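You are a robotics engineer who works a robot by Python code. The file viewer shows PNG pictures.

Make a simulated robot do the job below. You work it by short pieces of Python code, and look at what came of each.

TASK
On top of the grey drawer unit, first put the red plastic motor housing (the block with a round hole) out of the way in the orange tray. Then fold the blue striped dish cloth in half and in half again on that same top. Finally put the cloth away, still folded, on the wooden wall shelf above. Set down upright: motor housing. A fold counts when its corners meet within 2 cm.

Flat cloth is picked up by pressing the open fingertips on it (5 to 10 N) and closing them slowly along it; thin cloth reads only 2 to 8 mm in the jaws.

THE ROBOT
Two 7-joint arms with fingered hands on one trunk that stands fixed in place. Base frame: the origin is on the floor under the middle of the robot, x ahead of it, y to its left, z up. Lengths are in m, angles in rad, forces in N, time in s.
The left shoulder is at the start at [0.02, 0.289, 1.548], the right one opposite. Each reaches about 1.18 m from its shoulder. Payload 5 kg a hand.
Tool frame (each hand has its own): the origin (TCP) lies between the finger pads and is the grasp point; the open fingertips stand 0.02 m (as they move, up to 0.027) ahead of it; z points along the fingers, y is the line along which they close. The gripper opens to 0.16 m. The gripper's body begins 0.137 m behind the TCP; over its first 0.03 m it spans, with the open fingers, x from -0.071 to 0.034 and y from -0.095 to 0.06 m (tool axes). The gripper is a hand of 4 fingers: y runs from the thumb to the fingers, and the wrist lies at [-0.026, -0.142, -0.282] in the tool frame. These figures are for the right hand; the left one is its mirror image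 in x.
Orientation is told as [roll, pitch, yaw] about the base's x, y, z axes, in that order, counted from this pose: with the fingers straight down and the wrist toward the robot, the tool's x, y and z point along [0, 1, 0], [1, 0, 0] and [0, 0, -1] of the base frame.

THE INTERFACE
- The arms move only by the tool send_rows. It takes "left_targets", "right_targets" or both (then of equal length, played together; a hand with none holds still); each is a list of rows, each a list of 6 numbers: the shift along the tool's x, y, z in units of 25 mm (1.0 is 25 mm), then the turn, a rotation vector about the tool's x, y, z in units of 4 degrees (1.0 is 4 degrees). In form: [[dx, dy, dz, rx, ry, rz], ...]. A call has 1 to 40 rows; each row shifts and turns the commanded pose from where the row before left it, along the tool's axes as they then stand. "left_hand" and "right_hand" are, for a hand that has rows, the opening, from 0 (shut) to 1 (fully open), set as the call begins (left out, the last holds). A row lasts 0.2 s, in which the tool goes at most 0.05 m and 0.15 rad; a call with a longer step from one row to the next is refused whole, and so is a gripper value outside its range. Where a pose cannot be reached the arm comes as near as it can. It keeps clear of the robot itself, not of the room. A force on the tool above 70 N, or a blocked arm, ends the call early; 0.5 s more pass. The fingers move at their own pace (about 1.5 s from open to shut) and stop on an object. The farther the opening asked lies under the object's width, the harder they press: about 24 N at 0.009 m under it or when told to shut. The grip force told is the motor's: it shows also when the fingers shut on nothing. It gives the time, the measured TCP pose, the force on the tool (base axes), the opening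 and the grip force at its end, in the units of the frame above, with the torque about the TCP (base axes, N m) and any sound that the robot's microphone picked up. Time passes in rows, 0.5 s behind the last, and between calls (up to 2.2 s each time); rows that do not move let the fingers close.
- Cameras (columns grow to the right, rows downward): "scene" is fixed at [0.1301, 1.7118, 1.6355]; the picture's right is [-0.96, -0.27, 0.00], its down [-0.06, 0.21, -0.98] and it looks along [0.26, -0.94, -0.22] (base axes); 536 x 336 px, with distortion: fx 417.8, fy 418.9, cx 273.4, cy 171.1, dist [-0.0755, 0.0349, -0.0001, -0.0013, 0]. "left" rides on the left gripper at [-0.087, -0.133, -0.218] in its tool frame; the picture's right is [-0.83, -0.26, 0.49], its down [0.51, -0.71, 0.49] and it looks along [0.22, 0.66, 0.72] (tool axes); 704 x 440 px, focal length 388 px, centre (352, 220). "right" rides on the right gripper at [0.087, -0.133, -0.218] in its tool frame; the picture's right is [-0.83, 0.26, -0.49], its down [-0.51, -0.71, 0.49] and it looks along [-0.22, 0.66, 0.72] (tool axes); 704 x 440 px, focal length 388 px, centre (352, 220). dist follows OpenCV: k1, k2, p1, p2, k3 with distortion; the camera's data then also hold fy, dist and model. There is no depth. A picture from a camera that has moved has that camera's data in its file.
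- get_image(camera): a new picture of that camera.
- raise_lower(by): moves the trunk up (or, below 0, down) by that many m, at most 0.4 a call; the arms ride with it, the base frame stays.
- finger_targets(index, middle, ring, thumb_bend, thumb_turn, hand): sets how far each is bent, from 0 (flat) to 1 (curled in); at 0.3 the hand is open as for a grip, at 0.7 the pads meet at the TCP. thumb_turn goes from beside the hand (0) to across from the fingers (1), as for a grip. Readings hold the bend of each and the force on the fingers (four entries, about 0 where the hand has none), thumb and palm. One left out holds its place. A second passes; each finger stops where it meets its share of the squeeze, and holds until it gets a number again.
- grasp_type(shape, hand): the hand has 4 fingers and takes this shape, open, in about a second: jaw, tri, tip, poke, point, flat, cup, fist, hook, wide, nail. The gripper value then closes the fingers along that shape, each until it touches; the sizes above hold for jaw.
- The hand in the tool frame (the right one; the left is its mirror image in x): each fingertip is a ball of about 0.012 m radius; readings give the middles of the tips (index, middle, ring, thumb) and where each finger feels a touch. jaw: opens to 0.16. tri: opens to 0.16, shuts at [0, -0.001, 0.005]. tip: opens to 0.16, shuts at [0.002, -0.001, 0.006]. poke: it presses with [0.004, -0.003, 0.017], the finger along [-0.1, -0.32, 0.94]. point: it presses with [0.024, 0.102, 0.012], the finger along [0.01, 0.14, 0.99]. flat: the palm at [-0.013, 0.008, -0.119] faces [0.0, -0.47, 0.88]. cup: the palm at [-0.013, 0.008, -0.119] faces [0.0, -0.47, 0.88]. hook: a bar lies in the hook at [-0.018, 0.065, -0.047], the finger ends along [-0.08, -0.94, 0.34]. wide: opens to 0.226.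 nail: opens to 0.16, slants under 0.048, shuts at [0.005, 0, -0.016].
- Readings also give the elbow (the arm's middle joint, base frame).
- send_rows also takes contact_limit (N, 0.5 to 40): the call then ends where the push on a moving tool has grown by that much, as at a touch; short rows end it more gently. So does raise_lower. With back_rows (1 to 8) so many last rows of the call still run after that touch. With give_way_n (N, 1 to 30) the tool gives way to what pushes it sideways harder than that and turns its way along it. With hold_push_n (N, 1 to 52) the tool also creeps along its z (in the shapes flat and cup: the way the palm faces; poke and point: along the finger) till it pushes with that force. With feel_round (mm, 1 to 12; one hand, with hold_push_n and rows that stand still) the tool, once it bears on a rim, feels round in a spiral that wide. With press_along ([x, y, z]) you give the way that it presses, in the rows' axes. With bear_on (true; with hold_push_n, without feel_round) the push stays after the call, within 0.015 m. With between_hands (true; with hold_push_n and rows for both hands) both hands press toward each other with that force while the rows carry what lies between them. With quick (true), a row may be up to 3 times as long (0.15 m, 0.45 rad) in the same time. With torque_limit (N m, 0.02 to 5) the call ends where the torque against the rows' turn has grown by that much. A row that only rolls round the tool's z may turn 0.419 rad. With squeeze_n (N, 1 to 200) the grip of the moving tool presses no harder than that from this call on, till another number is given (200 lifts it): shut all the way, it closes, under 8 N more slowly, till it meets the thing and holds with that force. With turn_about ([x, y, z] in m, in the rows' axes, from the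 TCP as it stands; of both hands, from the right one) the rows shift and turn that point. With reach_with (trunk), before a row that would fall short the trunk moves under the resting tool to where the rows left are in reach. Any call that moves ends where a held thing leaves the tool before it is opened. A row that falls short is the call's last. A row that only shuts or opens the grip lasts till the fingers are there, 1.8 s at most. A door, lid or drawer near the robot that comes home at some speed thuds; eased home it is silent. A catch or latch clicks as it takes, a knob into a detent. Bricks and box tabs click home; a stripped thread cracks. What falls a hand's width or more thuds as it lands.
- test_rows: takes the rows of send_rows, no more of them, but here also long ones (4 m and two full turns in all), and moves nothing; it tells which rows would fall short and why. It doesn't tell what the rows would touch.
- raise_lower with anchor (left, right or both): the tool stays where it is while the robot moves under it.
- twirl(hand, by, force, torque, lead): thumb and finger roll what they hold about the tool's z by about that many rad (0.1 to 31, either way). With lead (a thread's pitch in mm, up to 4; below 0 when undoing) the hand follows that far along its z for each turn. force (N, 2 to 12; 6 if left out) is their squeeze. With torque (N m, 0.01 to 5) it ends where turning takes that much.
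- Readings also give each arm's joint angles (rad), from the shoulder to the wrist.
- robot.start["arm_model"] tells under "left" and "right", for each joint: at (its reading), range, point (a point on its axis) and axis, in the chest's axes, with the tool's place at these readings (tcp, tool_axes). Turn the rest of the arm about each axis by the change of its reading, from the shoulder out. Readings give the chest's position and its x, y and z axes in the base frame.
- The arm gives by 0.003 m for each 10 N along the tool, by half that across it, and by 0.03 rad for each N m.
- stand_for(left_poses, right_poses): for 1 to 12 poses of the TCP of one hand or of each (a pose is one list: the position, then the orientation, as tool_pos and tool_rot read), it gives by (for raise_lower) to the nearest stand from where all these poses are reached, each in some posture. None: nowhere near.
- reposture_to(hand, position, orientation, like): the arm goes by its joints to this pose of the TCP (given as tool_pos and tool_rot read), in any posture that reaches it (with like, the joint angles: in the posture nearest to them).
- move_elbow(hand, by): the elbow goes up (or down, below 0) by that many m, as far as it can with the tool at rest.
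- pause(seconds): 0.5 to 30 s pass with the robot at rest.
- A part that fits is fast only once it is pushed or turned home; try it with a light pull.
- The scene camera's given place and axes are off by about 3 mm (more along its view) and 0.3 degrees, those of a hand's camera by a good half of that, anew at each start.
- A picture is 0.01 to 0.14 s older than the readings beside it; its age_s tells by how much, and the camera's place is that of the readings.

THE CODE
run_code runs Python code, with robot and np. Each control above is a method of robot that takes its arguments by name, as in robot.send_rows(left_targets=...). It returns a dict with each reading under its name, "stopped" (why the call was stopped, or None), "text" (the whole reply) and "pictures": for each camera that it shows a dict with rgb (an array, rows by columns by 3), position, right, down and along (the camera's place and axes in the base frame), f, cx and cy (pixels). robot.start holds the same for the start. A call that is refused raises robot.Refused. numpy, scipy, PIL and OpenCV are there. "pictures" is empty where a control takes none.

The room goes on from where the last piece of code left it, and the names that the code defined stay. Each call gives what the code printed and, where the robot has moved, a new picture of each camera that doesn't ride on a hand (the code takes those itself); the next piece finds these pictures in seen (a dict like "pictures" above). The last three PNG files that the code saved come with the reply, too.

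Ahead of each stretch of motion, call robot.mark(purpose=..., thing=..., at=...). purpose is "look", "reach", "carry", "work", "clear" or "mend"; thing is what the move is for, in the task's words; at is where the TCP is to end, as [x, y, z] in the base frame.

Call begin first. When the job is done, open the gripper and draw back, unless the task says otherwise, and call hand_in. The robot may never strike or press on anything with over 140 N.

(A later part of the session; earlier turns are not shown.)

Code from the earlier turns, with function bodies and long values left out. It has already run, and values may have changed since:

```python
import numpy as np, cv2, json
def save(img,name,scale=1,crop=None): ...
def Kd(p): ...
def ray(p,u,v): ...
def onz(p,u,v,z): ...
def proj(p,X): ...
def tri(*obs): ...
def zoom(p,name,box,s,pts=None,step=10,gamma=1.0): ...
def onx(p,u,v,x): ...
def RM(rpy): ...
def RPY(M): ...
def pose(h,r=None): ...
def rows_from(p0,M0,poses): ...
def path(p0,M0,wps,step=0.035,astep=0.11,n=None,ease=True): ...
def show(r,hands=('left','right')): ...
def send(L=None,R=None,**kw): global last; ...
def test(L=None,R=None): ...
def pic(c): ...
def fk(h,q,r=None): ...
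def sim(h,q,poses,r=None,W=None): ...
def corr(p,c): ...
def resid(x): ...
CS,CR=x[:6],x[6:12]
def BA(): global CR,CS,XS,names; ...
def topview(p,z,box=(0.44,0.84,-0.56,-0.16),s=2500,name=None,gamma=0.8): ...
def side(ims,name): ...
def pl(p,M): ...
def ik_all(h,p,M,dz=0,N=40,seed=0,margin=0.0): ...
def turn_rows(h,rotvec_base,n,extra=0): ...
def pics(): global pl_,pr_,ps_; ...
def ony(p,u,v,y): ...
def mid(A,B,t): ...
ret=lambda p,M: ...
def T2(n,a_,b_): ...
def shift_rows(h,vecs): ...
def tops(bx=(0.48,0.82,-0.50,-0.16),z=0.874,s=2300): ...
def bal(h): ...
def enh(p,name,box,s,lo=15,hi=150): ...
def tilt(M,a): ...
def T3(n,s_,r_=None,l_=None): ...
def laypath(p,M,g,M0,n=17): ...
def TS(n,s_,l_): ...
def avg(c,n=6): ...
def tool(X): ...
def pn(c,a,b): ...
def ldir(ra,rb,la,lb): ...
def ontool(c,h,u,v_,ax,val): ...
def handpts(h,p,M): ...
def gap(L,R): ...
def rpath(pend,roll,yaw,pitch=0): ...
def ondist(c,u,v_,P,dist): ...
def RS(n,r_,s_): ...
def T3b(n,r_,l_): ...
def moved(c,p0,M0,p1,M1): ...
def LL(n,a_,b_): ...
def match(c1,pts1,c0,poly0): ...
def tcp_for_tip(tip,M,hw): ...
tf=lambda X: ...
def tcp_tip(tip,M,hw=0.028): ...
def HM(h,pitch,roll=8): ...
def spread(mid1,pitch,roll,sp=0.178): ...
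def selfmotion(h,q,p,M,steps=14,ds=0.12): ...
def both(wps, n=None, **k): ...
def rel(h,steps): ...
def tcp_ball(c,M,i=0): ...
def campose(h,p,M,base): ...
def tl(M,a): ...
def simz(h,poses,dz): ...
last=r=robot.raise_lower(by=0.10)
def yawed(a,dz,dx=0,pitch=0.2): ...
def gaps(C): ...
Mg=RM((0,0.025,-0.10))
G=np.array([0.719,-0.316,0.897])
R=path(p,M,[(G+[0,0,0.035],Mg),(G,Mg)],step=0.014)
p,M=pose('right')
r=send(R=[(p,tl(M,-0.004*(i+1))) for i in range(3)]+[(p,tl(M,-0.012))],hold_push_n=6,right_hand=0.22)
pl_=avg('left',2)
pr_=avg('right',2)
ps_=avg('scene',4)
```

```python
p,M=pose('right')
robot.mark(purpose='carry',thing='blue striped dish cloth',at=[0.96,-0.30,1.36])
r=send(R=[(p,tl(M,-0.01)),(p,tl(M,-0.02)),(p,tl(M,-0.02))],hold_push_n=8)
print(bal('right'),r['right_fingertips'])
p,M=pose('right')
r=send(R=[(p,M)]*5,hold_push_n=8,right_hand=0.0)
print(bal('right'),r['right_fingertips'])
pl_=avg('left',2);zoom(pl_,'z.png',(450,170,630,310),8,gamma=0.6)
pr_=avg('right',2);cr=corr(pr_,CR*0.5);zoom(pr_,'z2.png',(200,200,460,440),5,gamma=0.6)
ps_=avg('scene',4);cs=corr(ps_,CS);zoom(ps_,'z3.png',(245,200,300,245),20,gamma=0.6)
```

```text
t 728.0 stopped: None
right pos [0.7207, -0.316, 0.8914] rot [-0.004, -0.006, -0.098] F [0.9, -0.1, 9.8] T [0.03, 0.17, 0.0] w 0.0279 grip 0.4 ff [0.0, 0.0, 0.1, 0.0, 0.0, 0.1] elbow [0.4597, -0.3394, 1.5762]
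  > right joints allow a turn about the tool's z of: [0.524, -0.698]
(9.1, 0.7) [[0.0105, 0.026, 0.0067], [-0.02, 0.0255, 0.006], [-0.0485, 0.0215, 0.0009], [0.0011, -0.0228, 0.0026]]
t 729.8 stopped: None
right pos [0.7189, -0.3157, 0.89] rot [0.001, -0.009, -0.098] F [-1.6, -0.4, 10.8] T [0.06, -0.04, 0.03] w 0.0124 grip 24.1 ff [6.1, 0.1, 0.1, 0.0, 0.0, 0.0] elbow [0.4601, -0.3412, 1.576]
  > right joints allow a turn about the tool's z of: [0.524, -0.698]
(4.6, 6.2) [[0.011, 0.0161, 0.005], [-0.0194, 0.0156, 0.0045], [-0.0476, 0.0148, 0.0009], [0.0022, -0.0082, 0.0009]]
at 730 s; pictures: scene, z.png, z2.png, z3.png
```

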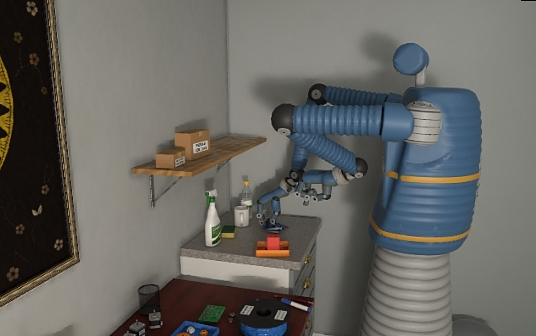

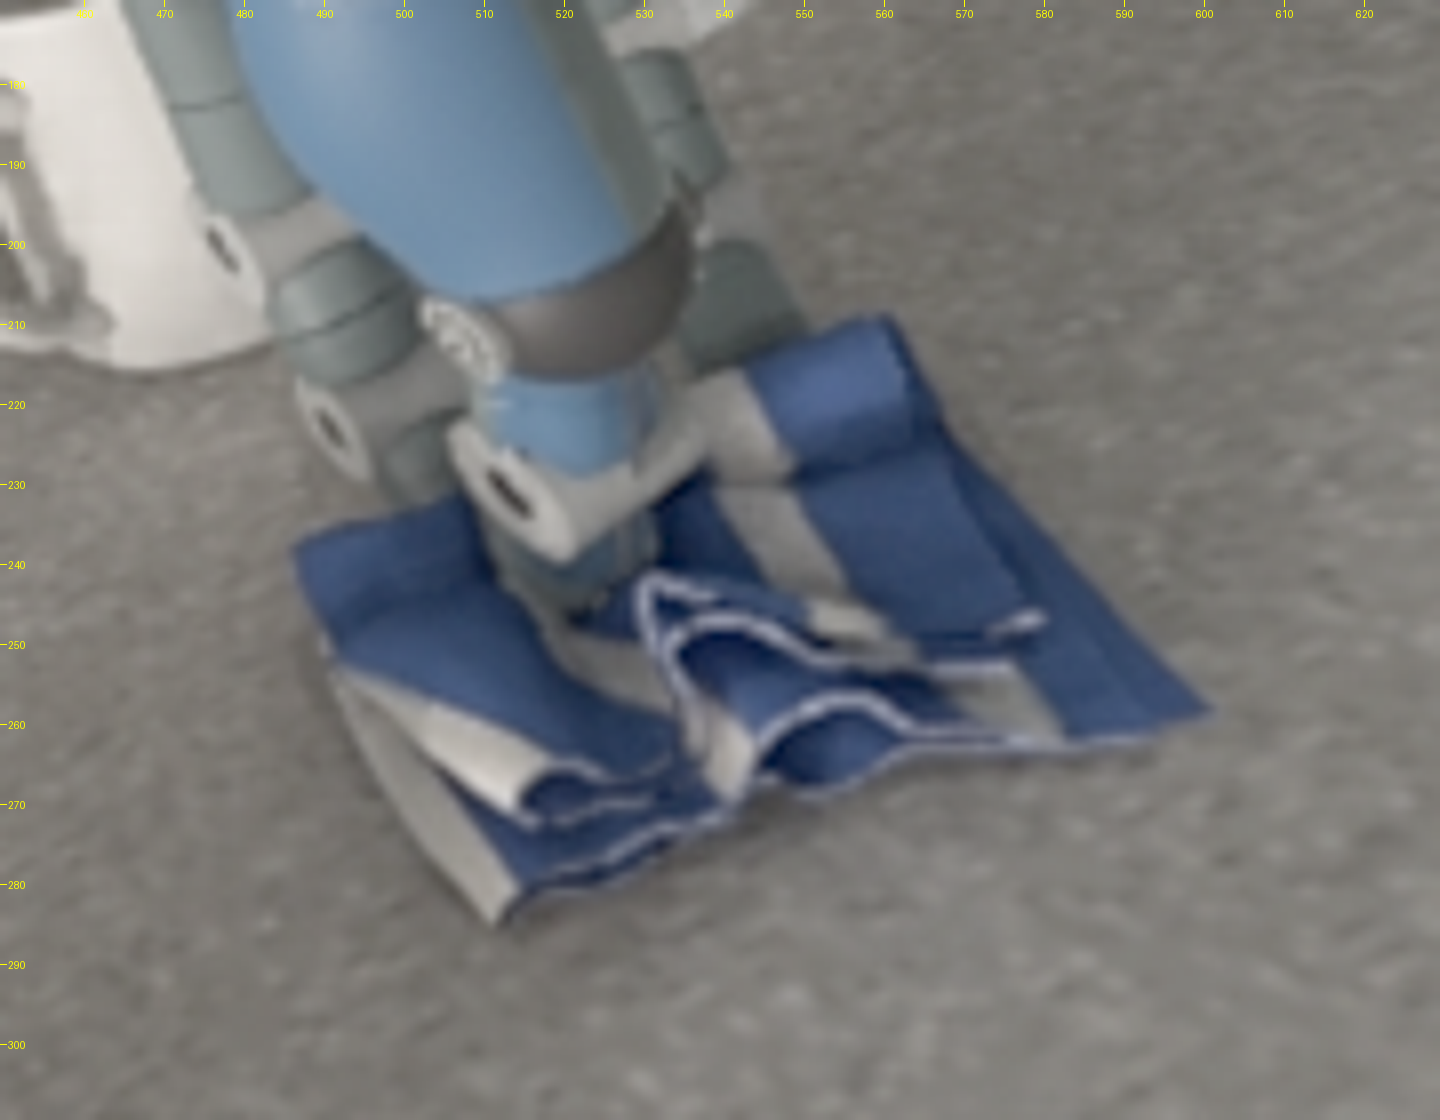

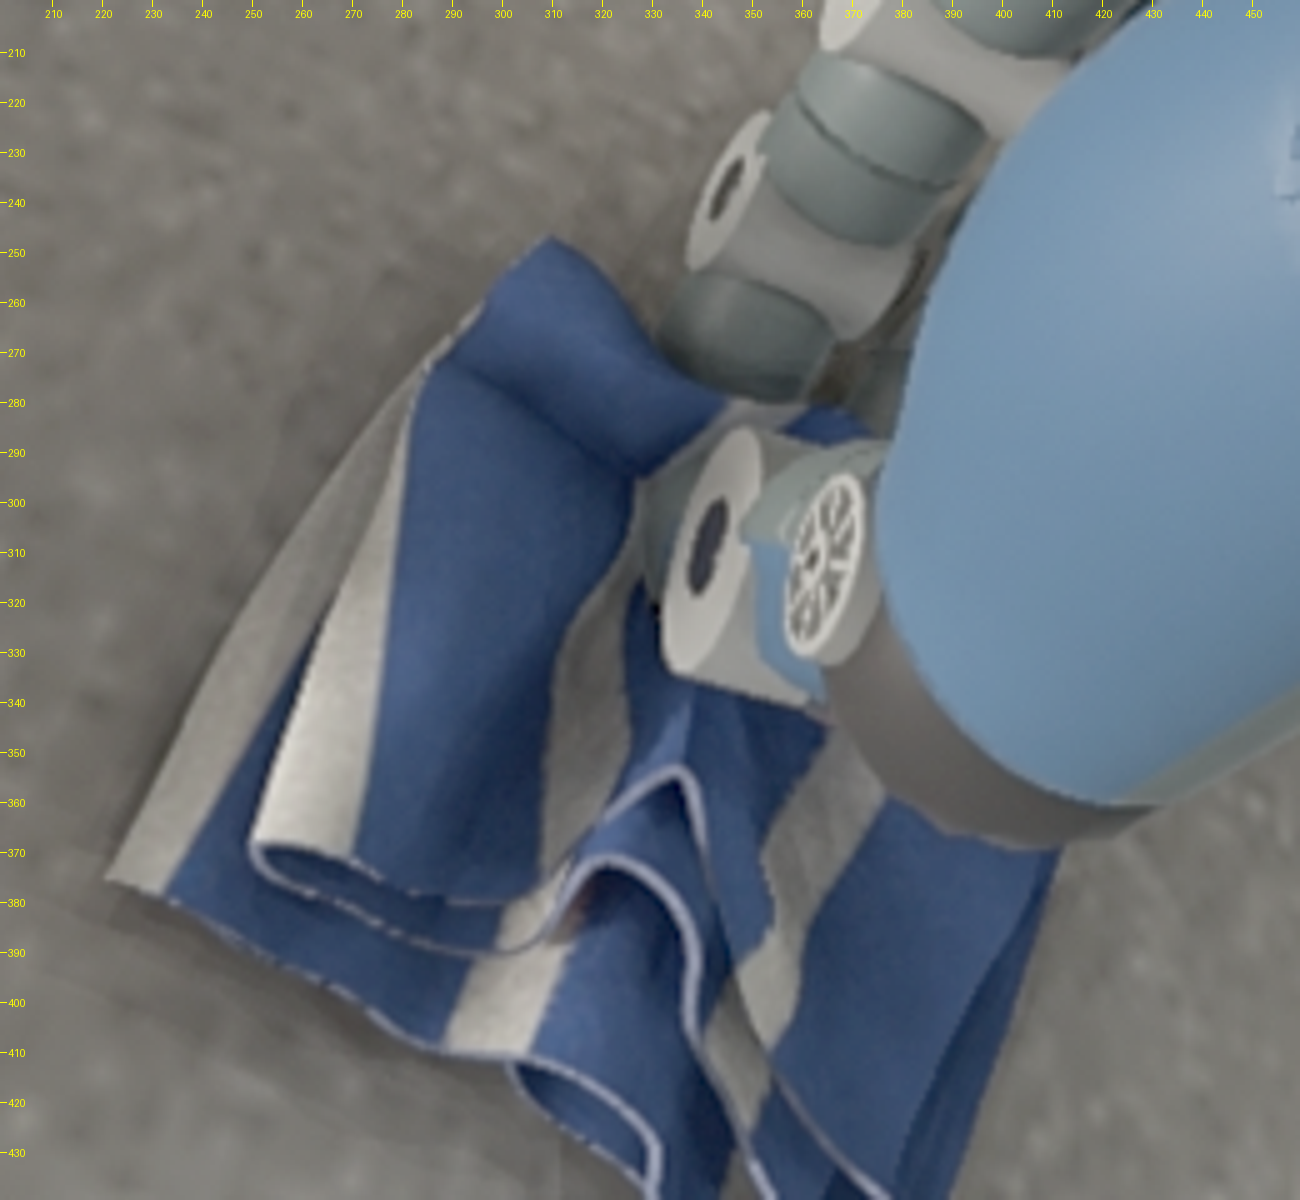

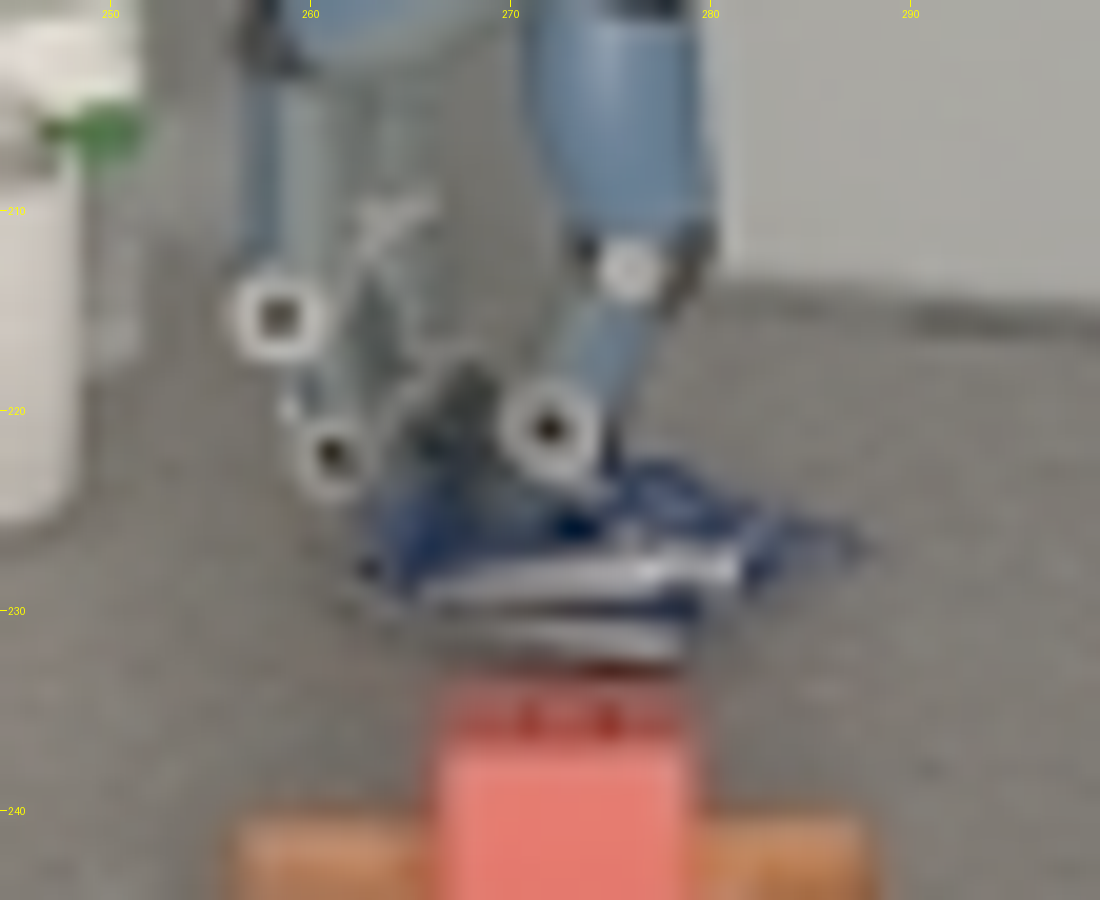

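```python
p,M=pose('right')
M1=RM((0,0,-0.10))
R=path(p,M,[((0.715,-0.3155,0.93),M1)],step=0.008)
r=send(R=R)
pl_=avg('left',2);zoom(pl_,'z.png',(450,160,630,310),8,gamma=0.6)
pr_=avg('right',2);cr=corr(pr_,CR*0.5);zoom(pr_,'z2.png',(200,200,460,440),5,gamma=0.6)
ps_=avg('scene',4);cs=corr(ps_,CS);zoom(ps_,'z3.png',(245,195,300,240),20,gamma=0.6)
```

```text
t 731.9 stopped: None
right pos [0.7146, -0.3164, 0.9258] rot [-0.003, 0.006, -0.102] F [1.2, 0.2, 0.2] T [0.0, 0.03, -0.02] w 0.0073 grip 23.7 ff [0.1, 0.0, 0.0, 0.1, 0.1, 0.1] elbow [0.4515, -0.3377, 1.6138]
  > right joints allow a turn about the tool's z of: [0.524, -2.269]
at 732 s; pictures: scene, z.png, z2.png, z3.png
```

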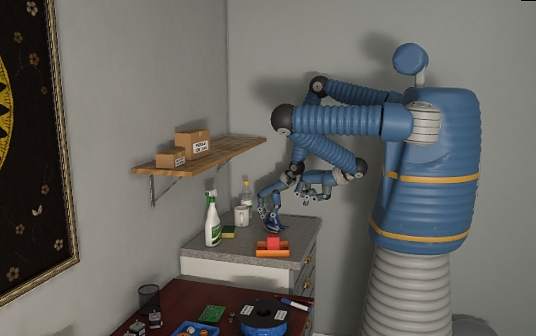

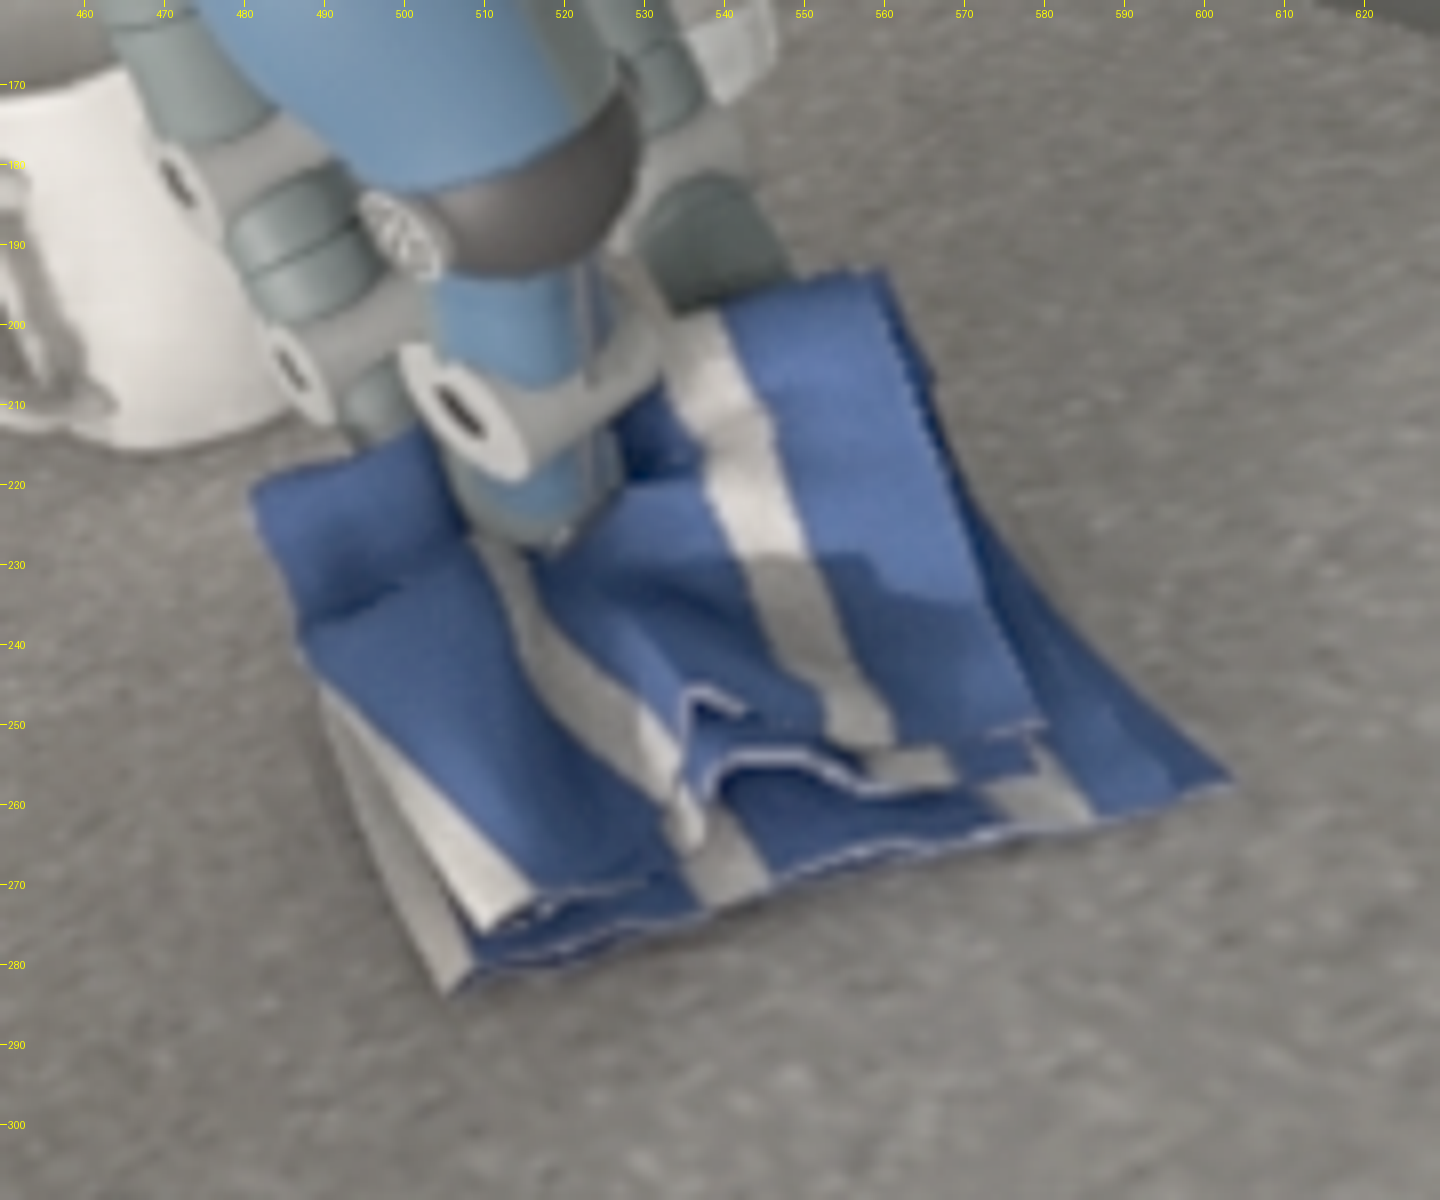

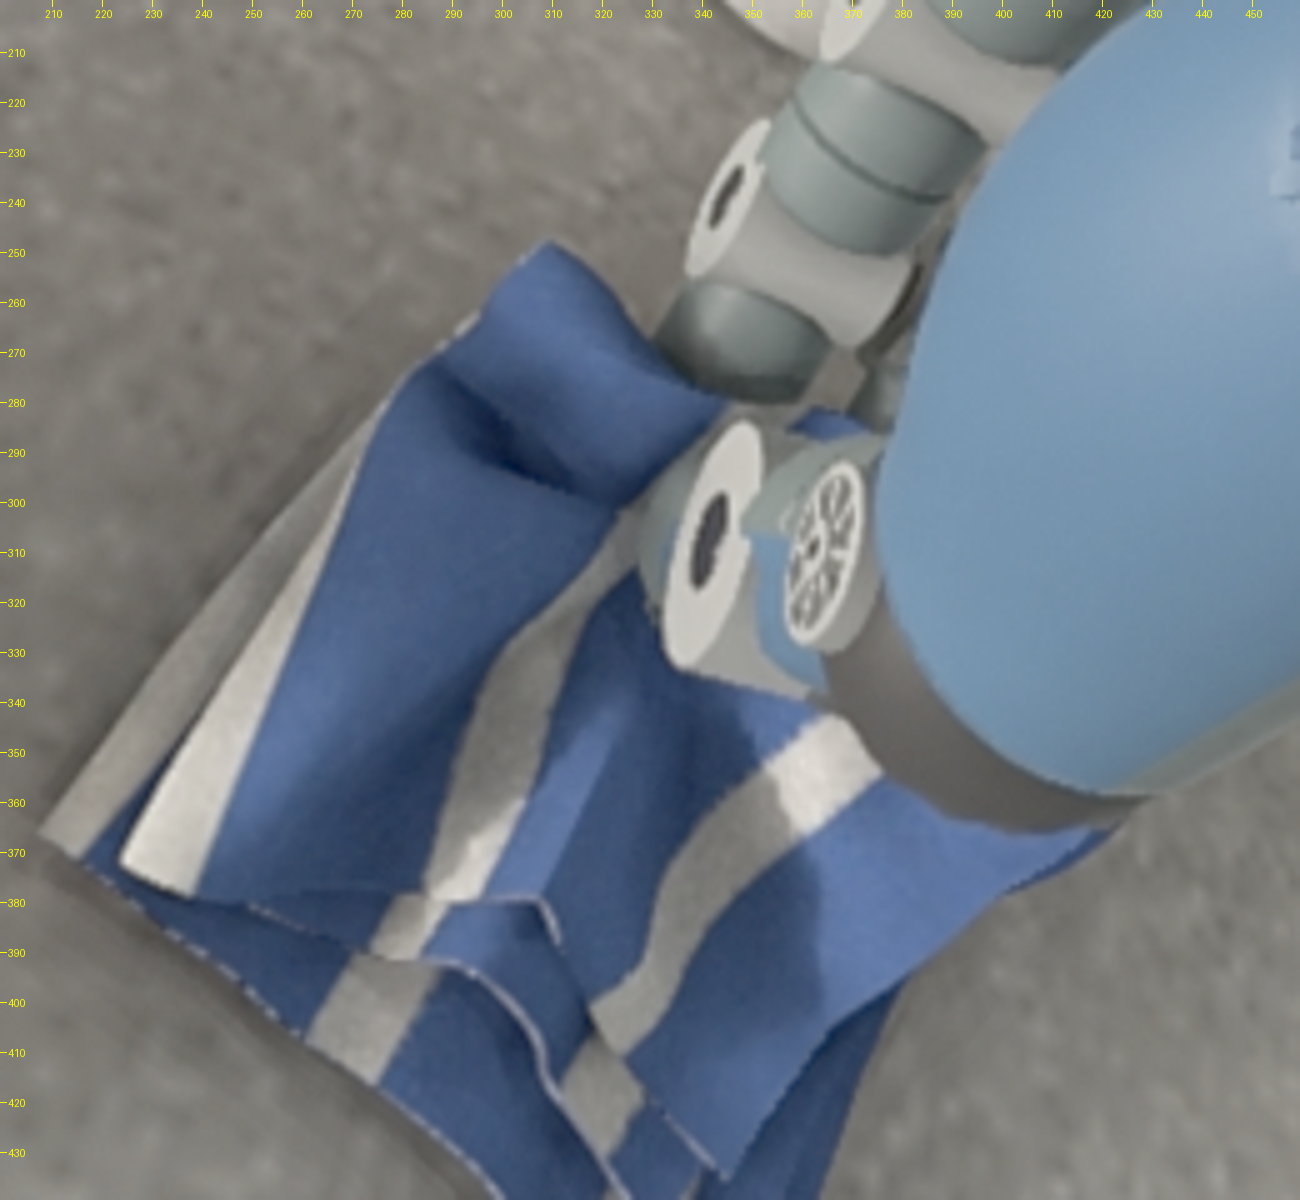

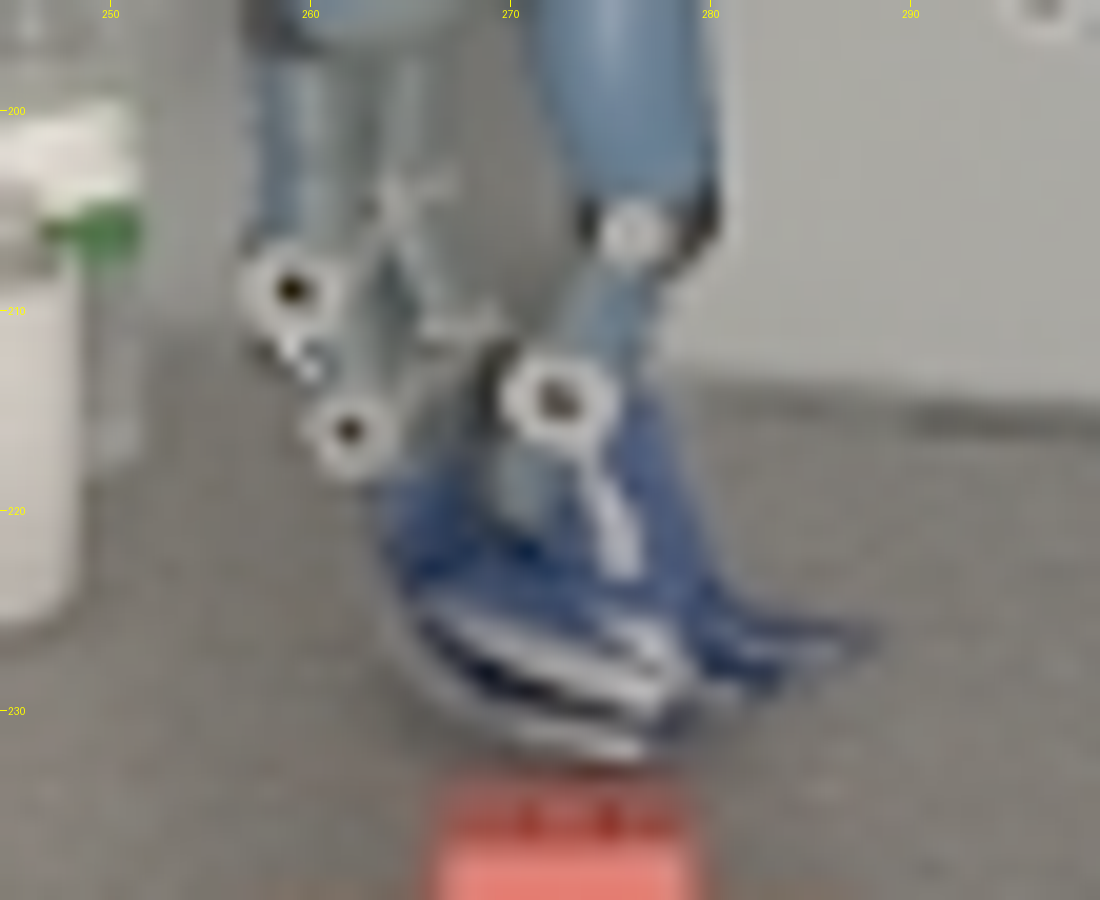

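```python
p,M=pose('right')
R=path(p,M,[((0.70,-0.315,0.975),M1),((0.675,-0.315,1.015),M1)],step=0.012)
r=send(R=R)
pl_=avg('left',3);zoom(pl_,'z.png',(460,120,640,290),7,gamma=0.6)
pr_=avg('right',2);cr=corr(pr_,CR*0.5);zoom(pr_,'z2.png',(220,220,460,440),5,gamma=0.6)
ps_=avg('scene',4);cs=corr(ps_,CS);zoom(ps_,'z3.png',(250,185,305,235),20,gamma=0.6)
```

```text
t 735.1 stopped: None
right pos [0.6749, -0.315, 1.0162] rot [-0.003, -0.003, -0.101] F [0.1, -0.7, -0.6] T [0.02, 0.0, 0.0] w 0.0073 grip 23.8 ff [0.0, 0.0, 0.0, 0.1, 0.0, 0.0] elbow [0.4175, -0.3373, 1.7032]
  > right joints allow a turn about the tool's z of: [0.698, -3.665]
at 735 s; pictures: scene, z.png, z2.png, z3.png
```

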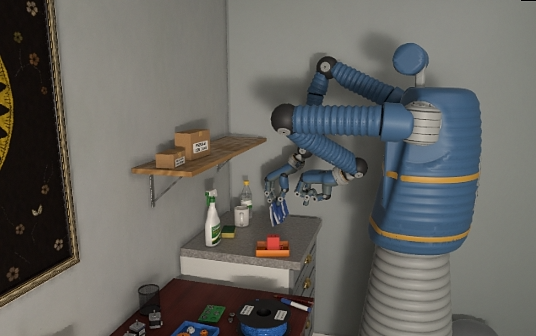

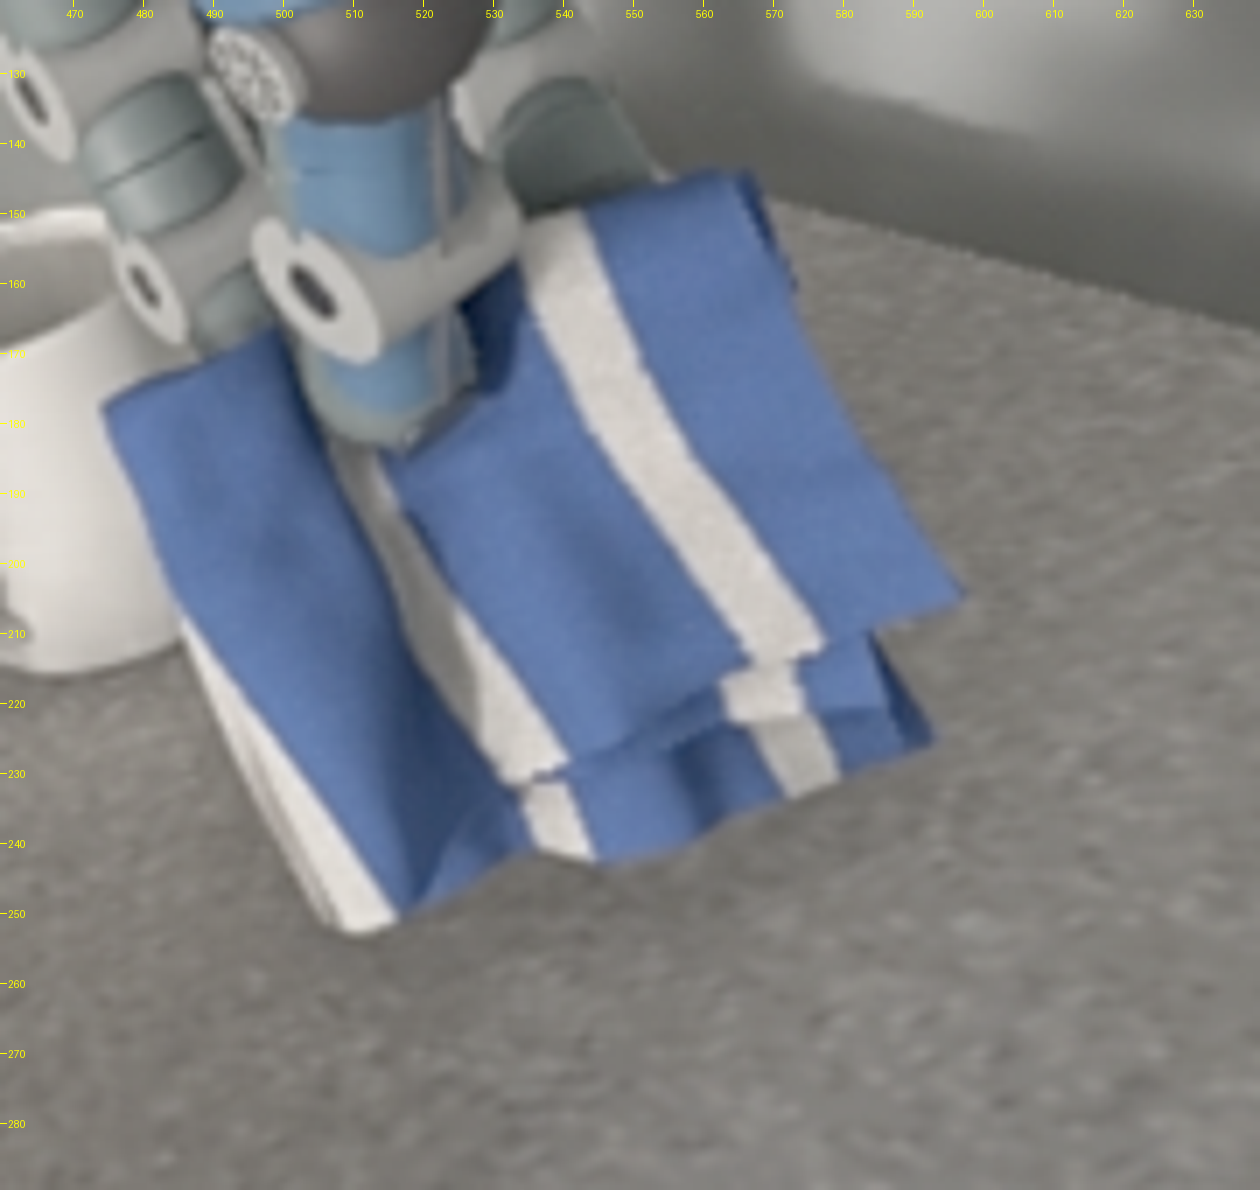

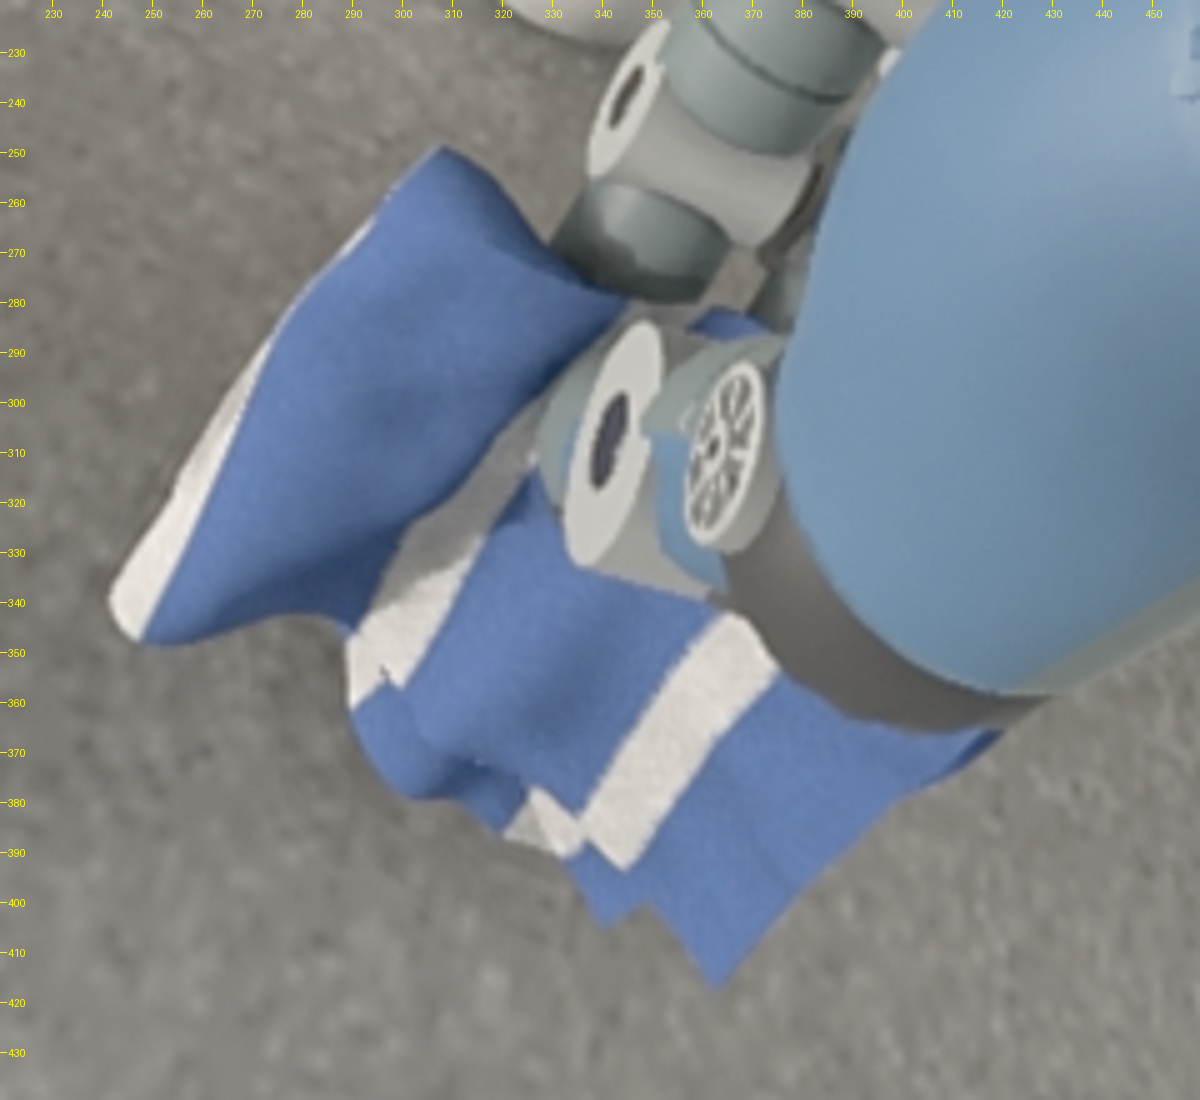

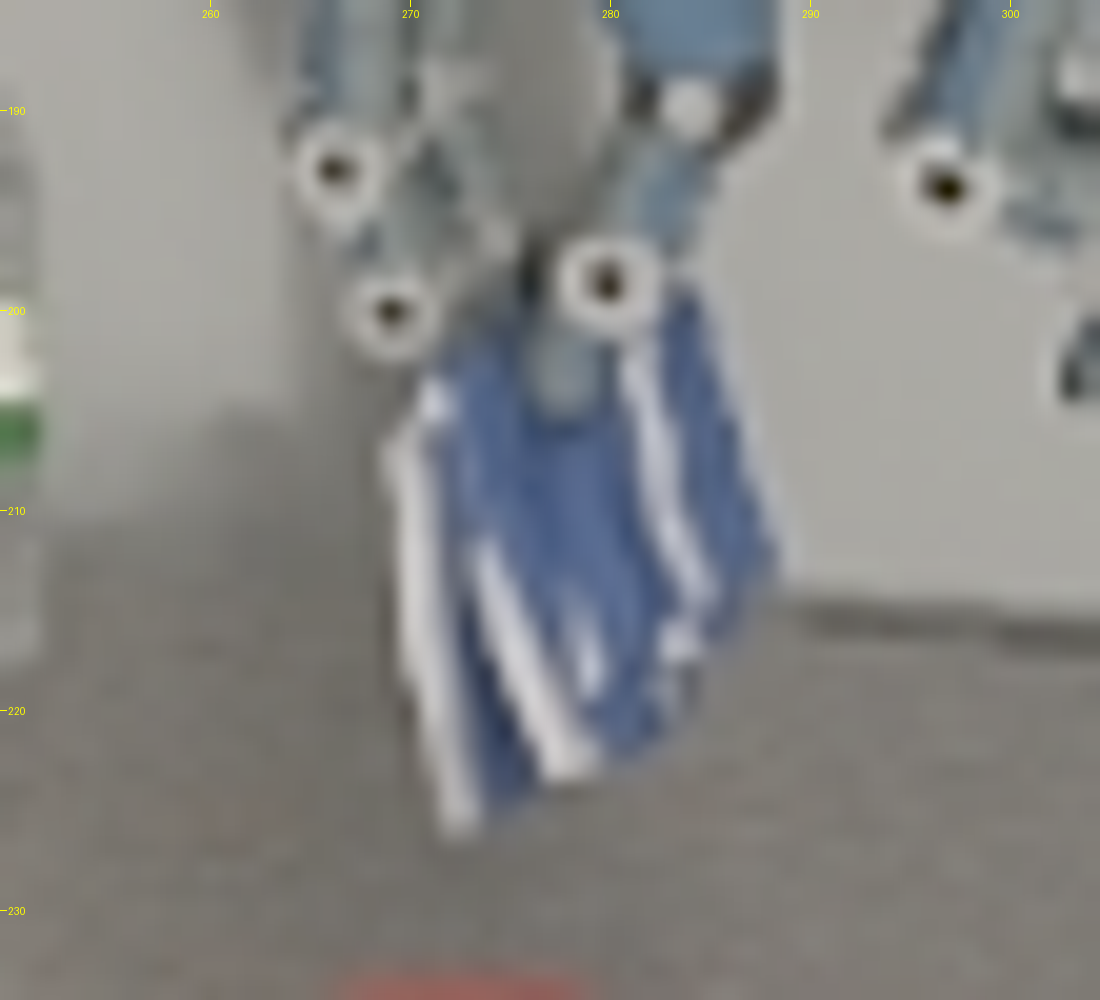

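```python
P0=pose('right')[0];print(P0)
for n,a_,b_ in (('FL',(248,347.5),(516.5,250.5)),('C1',(362.5,417.5),(597.5,204.5)),('C2',(340.5,405.5),(586,220.5)),('s1',(344,393.5),(577.5,212)),('s1 of C3',(331,390),(579.5,230.5)),('centre',(308,248.5),(474,178))):
    X=T2(n,a_,b_);print('   rel',X-P0)
X=TS('FR',(272.3,226),(507.5,251));print('   rel',X-P0)
for x in (0.65,0.66,0.67): print('C3',onx(pl_,589.5,227.5,x)-P0,'C4',onx(pl_,593,225.5,x)-P0)
print(last['right_joint angles'])
# way up with the trunk raised by dz
dz=0.18
p,M=pose('right');p1=p+[0,0,dz]
Ms=RM((0,0.1,0))
A=path(p1,M,[((0.665,-0.31,1.33),RM((0,0,-0.05))),((0.70,-0.305,1.455),RM((0,0.05,0))),((0.78,-0.30,1.475),Ms),((0.85,-0.30,1.462),Ms)],step=0.025)
D=path(*A[-1],[((0.87,-0.30,1.43),Ms),((0.91,-0.30,1.40),Ms),((0.955,-0.30,1.36),RM((0,0.05,0)))],step=0.012)
for (q,e),(P,N) in list(zip(simz('right',A+D,dz),A+D))[::2]:
    H=handpts('right',P,N);print(P,q,e+[0,0,dz],'maxx',round(H[:,0].max(),3))
```

```text
[ 0.6749 -0.315   1.0162]
FL [ 0.6541 -0.2749  0.9178] [0.0007, 0.0007]
   rel [-0.0208  0.0401 -0.0984]
C1 [ 0.6245 -0.3732  0.9443] [0.0001, 0.0001]
   rel [-0.0504 -0.0582 -0.0719]
C2 [ 0.6334 -0.3617  0.9237] [0.001, 0.001]
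   rel [-0.0415 -0.0467 -0.0925]
s1 [ 0.6392 -0.357   0.9369] [0.0006, 0.0006]
   rel [-0.0357 -0.042  -0.0793]
s1 of C3 [ 0.6496 -0.3611  0.9002] [0.0011, 0.0011]
   rel [-0.0253 -0.0461 -0.116 ]
centre [ 0.6967 -0.2715  1.0182] [0.0011, 0.0011]
   rel [0.0218 0.0435 0.002 ]
FR [ 0.6846 -0.275   0.898 ] [0.0009, 0.0009]
   rel [ 0.0097  0.04   -0.1182]
C3 [-0.0249 -0.0593 -0.1202] C4 [-0.0249 -0.0646 -0.1201]
C3 [-0.0149 -0.0662 -0.1293] C4 [-0.0149 -0.0716 -0.1292]
C3 [-0.0049 -0.073  -0.1384] C4 [-0.0049 -0.0786 -0.1383]
[2.119, 0.106, 0.002, 1.953, 0.112, 0.496, -0.126]
[ 0.6731 -0.3147  1.2048] [ 2.1223  0.1098 -0.0017  1.9339  0.1082  0.4659 -0.1294] [ 0.4161 -0.3379  1.8852] maxx 0.751
[ 0.6674 -0.3131  1.2476] [ 2.2206  0.1107 -0.0094  1.9898  0.1005  0.4224 -0.1381] [ 0.3942 -0.3385  1.9231] maxx 0.745
[ 0.6652 -0.3113  1.2959] [ 2.3281  0.1085 -0.0179  2.0288  0.0941  0.3524 -0.1479] [ 0.3662 -0.3378  1.9619] maxx 0.742
[ 0.6655 -0.3095  1.3444] [ 2.4312  0.1024 -0.0264  2.0437  0.0901  0.2572 -0.1568] [ 0.3356 -0.3354  1.9963] maxx 0.743
[ 0.6747 -0.3077  1.3997] [ 2.5295  0.087  -0.0363  2.0091  0.0908  0.1041 -0.1632] [ 0.3036 -0.3288  2.0264] maxx 0.752
[ 0.692  -0.3059  1.4451] [ 2.5828  0.0745 -0.0408  1.9337  0.0888 -0.0449 -0.1671] [ 0.2851 -0.3234  2.0414] maxx 0.77
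[ 0.7224 -0.3029  1.4655] [ 2.5596  0.0573 -0.0418  1.8103  0.0928 -0.1719 -0.1603] [ 0.2936 -0.3158  2.0356] maxx 0.802
[ 0.7759 -0.3     1.4749] [ 2.4694  0.0359 -0.0462  1.6008  0.0997 -0.3219 -0.1439] [ 0.3247 -0.3064  2.0098] maxx 0.857
[ 0.8236 -0.3     1.4701] [ 2.3707  0.0301 -0.0485  1.4246  0.1016 -0.4025 -0.1346] [ 0.3556 -0.3039  1.9782] maxx 0.905
[ 0.85  -0.3    1.462] [ 2.3065  0.0282 -0.0496  1.3215  0.1025 -0.4416 -0.1295] [ 0.3739 -0.3031  1.9561] maxx 0.932
[ 0.8556 -0.3     1.4506] [ 2.2811  0.0289 -0.0483  1.3024  0.1029 -0.4352 -0.1296] [ 0.3808 -0.3034  1.9469] maxx 0.937
[ 0.8681 -0.3     1.4322] [ 2.2317  0.0296 -0.0469  1.2537  0.1037 -0.4345 -0.1286] [ 0.3934 -0.3036  1.9288] maxx 0.95
[ 0.8844 -0.3     1.4177] [ 2.1773  0.0292 -0.0469  1.1822  0.1043 -0.4517 -0.1257] [ 0.4063 -0.3035  1.9081] maxx 0.966
[ 0.9034 -0.3     1.4049] [ 2.116   0.0284 -0.0482  1.0902  0.1049 -0.4825 -0.1211] [ 0.4195 -0.3032  1.884 ] maxx 0.985
[ 0.9209 -0.3     1.3909] [ 2.0606  0.029  -0.0474  1.0159  0.1058 -0.4896 -0.1188] [ 0.4301 -0.3034  1.8615] maxx 1.002
[ 0.9378 -0.3     1.3761] [ 2.0073  0.0301 -0.0456  0.9488  0.107  -0.4847 -0.1179] [ 0.4391 -0.3039  1.8393] maxx 1.017
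[ 0.9522 -0.3     1.3627] [ 1.9582  0.031  -0.0443  0.8856  0.108  -0.4825 -0.1168] [ 0.4463 -0.3042  1.8185] maxx 1.031
at 735 s; pictures: none, as the robot has not moved
```

```python
robot.mark(purpose='carry',thing='blue striped dish cloth',at=[0.85,-0.30,1.465])
last=r=robot.raise_lower(by=0.18);show(r,['left','right'])
p,M=pose('right')
A=path(p,M,[((0.665,-0.31,1.33),RM((0,0,-0.07))),((0.70,-0.305,1.455),RM((0,0.05,-0.05))),((0.78,-0.30,1.478),RM((0,0.1,-0.03))),((0.845,-0.30,1.468),RM((0,0.15,-0.03)))],step=0.022)
t_=robot.test_rows(right_targets=rows_from(p,M,A));print(len(A),t_['text'][:300])
if r['stopped'] is None and 'every row is in reach' in t_['text'] and last['right_width']>0.005 if 'right_width' in last else (r['stopped'] is None and 'every row is in reach' in t_['text']):
    r=send(R=A)
    print(r['right_joint angles'])
    pics(); cr=corr(pr_,CR*0.5);cs=corr(ps_,CS)
```

```text
t 737.3 stopped: None
left pos [0.4745, -0.0777, 1.2249] rot [-0.139, -0.41, -0.133] F [0.1, -0.1, -0.4] T [0.0, 0.04, 0.03] w 0.0001 grip 0.0 ff [0.1, 0.0, 0.0, 0.0, 0.0, 0.0] elbow [0.4681, 0.2895, 1.6371]
right pos [0.676, -0.3135, 1.1432] rot [-0.003, -0.003, -0.101] F [-0.5, -0.2, -0.1] T [0.02, -0.01, 0.02] w 0.0073 grip 23.8 ff [0.0, 0.0, 0.0, 0.0, 0.1, 0.1] elbow [0.417, -0.3388, 1.8328]
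  > left hand out of reach, approached as far as the arm can: row 1 (row 1: the arm would meet the robot's body; short by 0.051 m and 0.0 rad)
24 every row is in reach
right fingertips at the last pose, as now bent (base frame): [[0.858, -0.289, 1.461], [0.854, -0.319, 1.463], [0.853, -0.348, 1.467], [0.835, -0.299, 1.469]]
t 743.4 stopped: stopped in row 24 (left hand): the arm was blocked (arm near the robot's body); the commanded pose is now the measured one
right pos [0.8424, -0.3005, 1.4696] rot [0.007, 0.144, -0.023] F [-0.3, 0.4, -0.2] T [0.02, 0.03, -0.03] w 0.0057 grip 24.2 ff [0.0, 0.1, 0.1, 0.1, 0.0, 0.0] elbow [0.345, -0.2954, 1.9373]
  > right joints allow a turn about the tool's z of: [1.571, -1.222]
  > stops so far: 1
  > stopped in row 24 (left hand): the arm was blocked (arm near the robot's body); the commanded pose is now the measured one
[2.4, 0.005, -0.077, 1.316, 0.117, -0.578, -0.101]
at 745 s; pictures: scene, l.png, r.png
```

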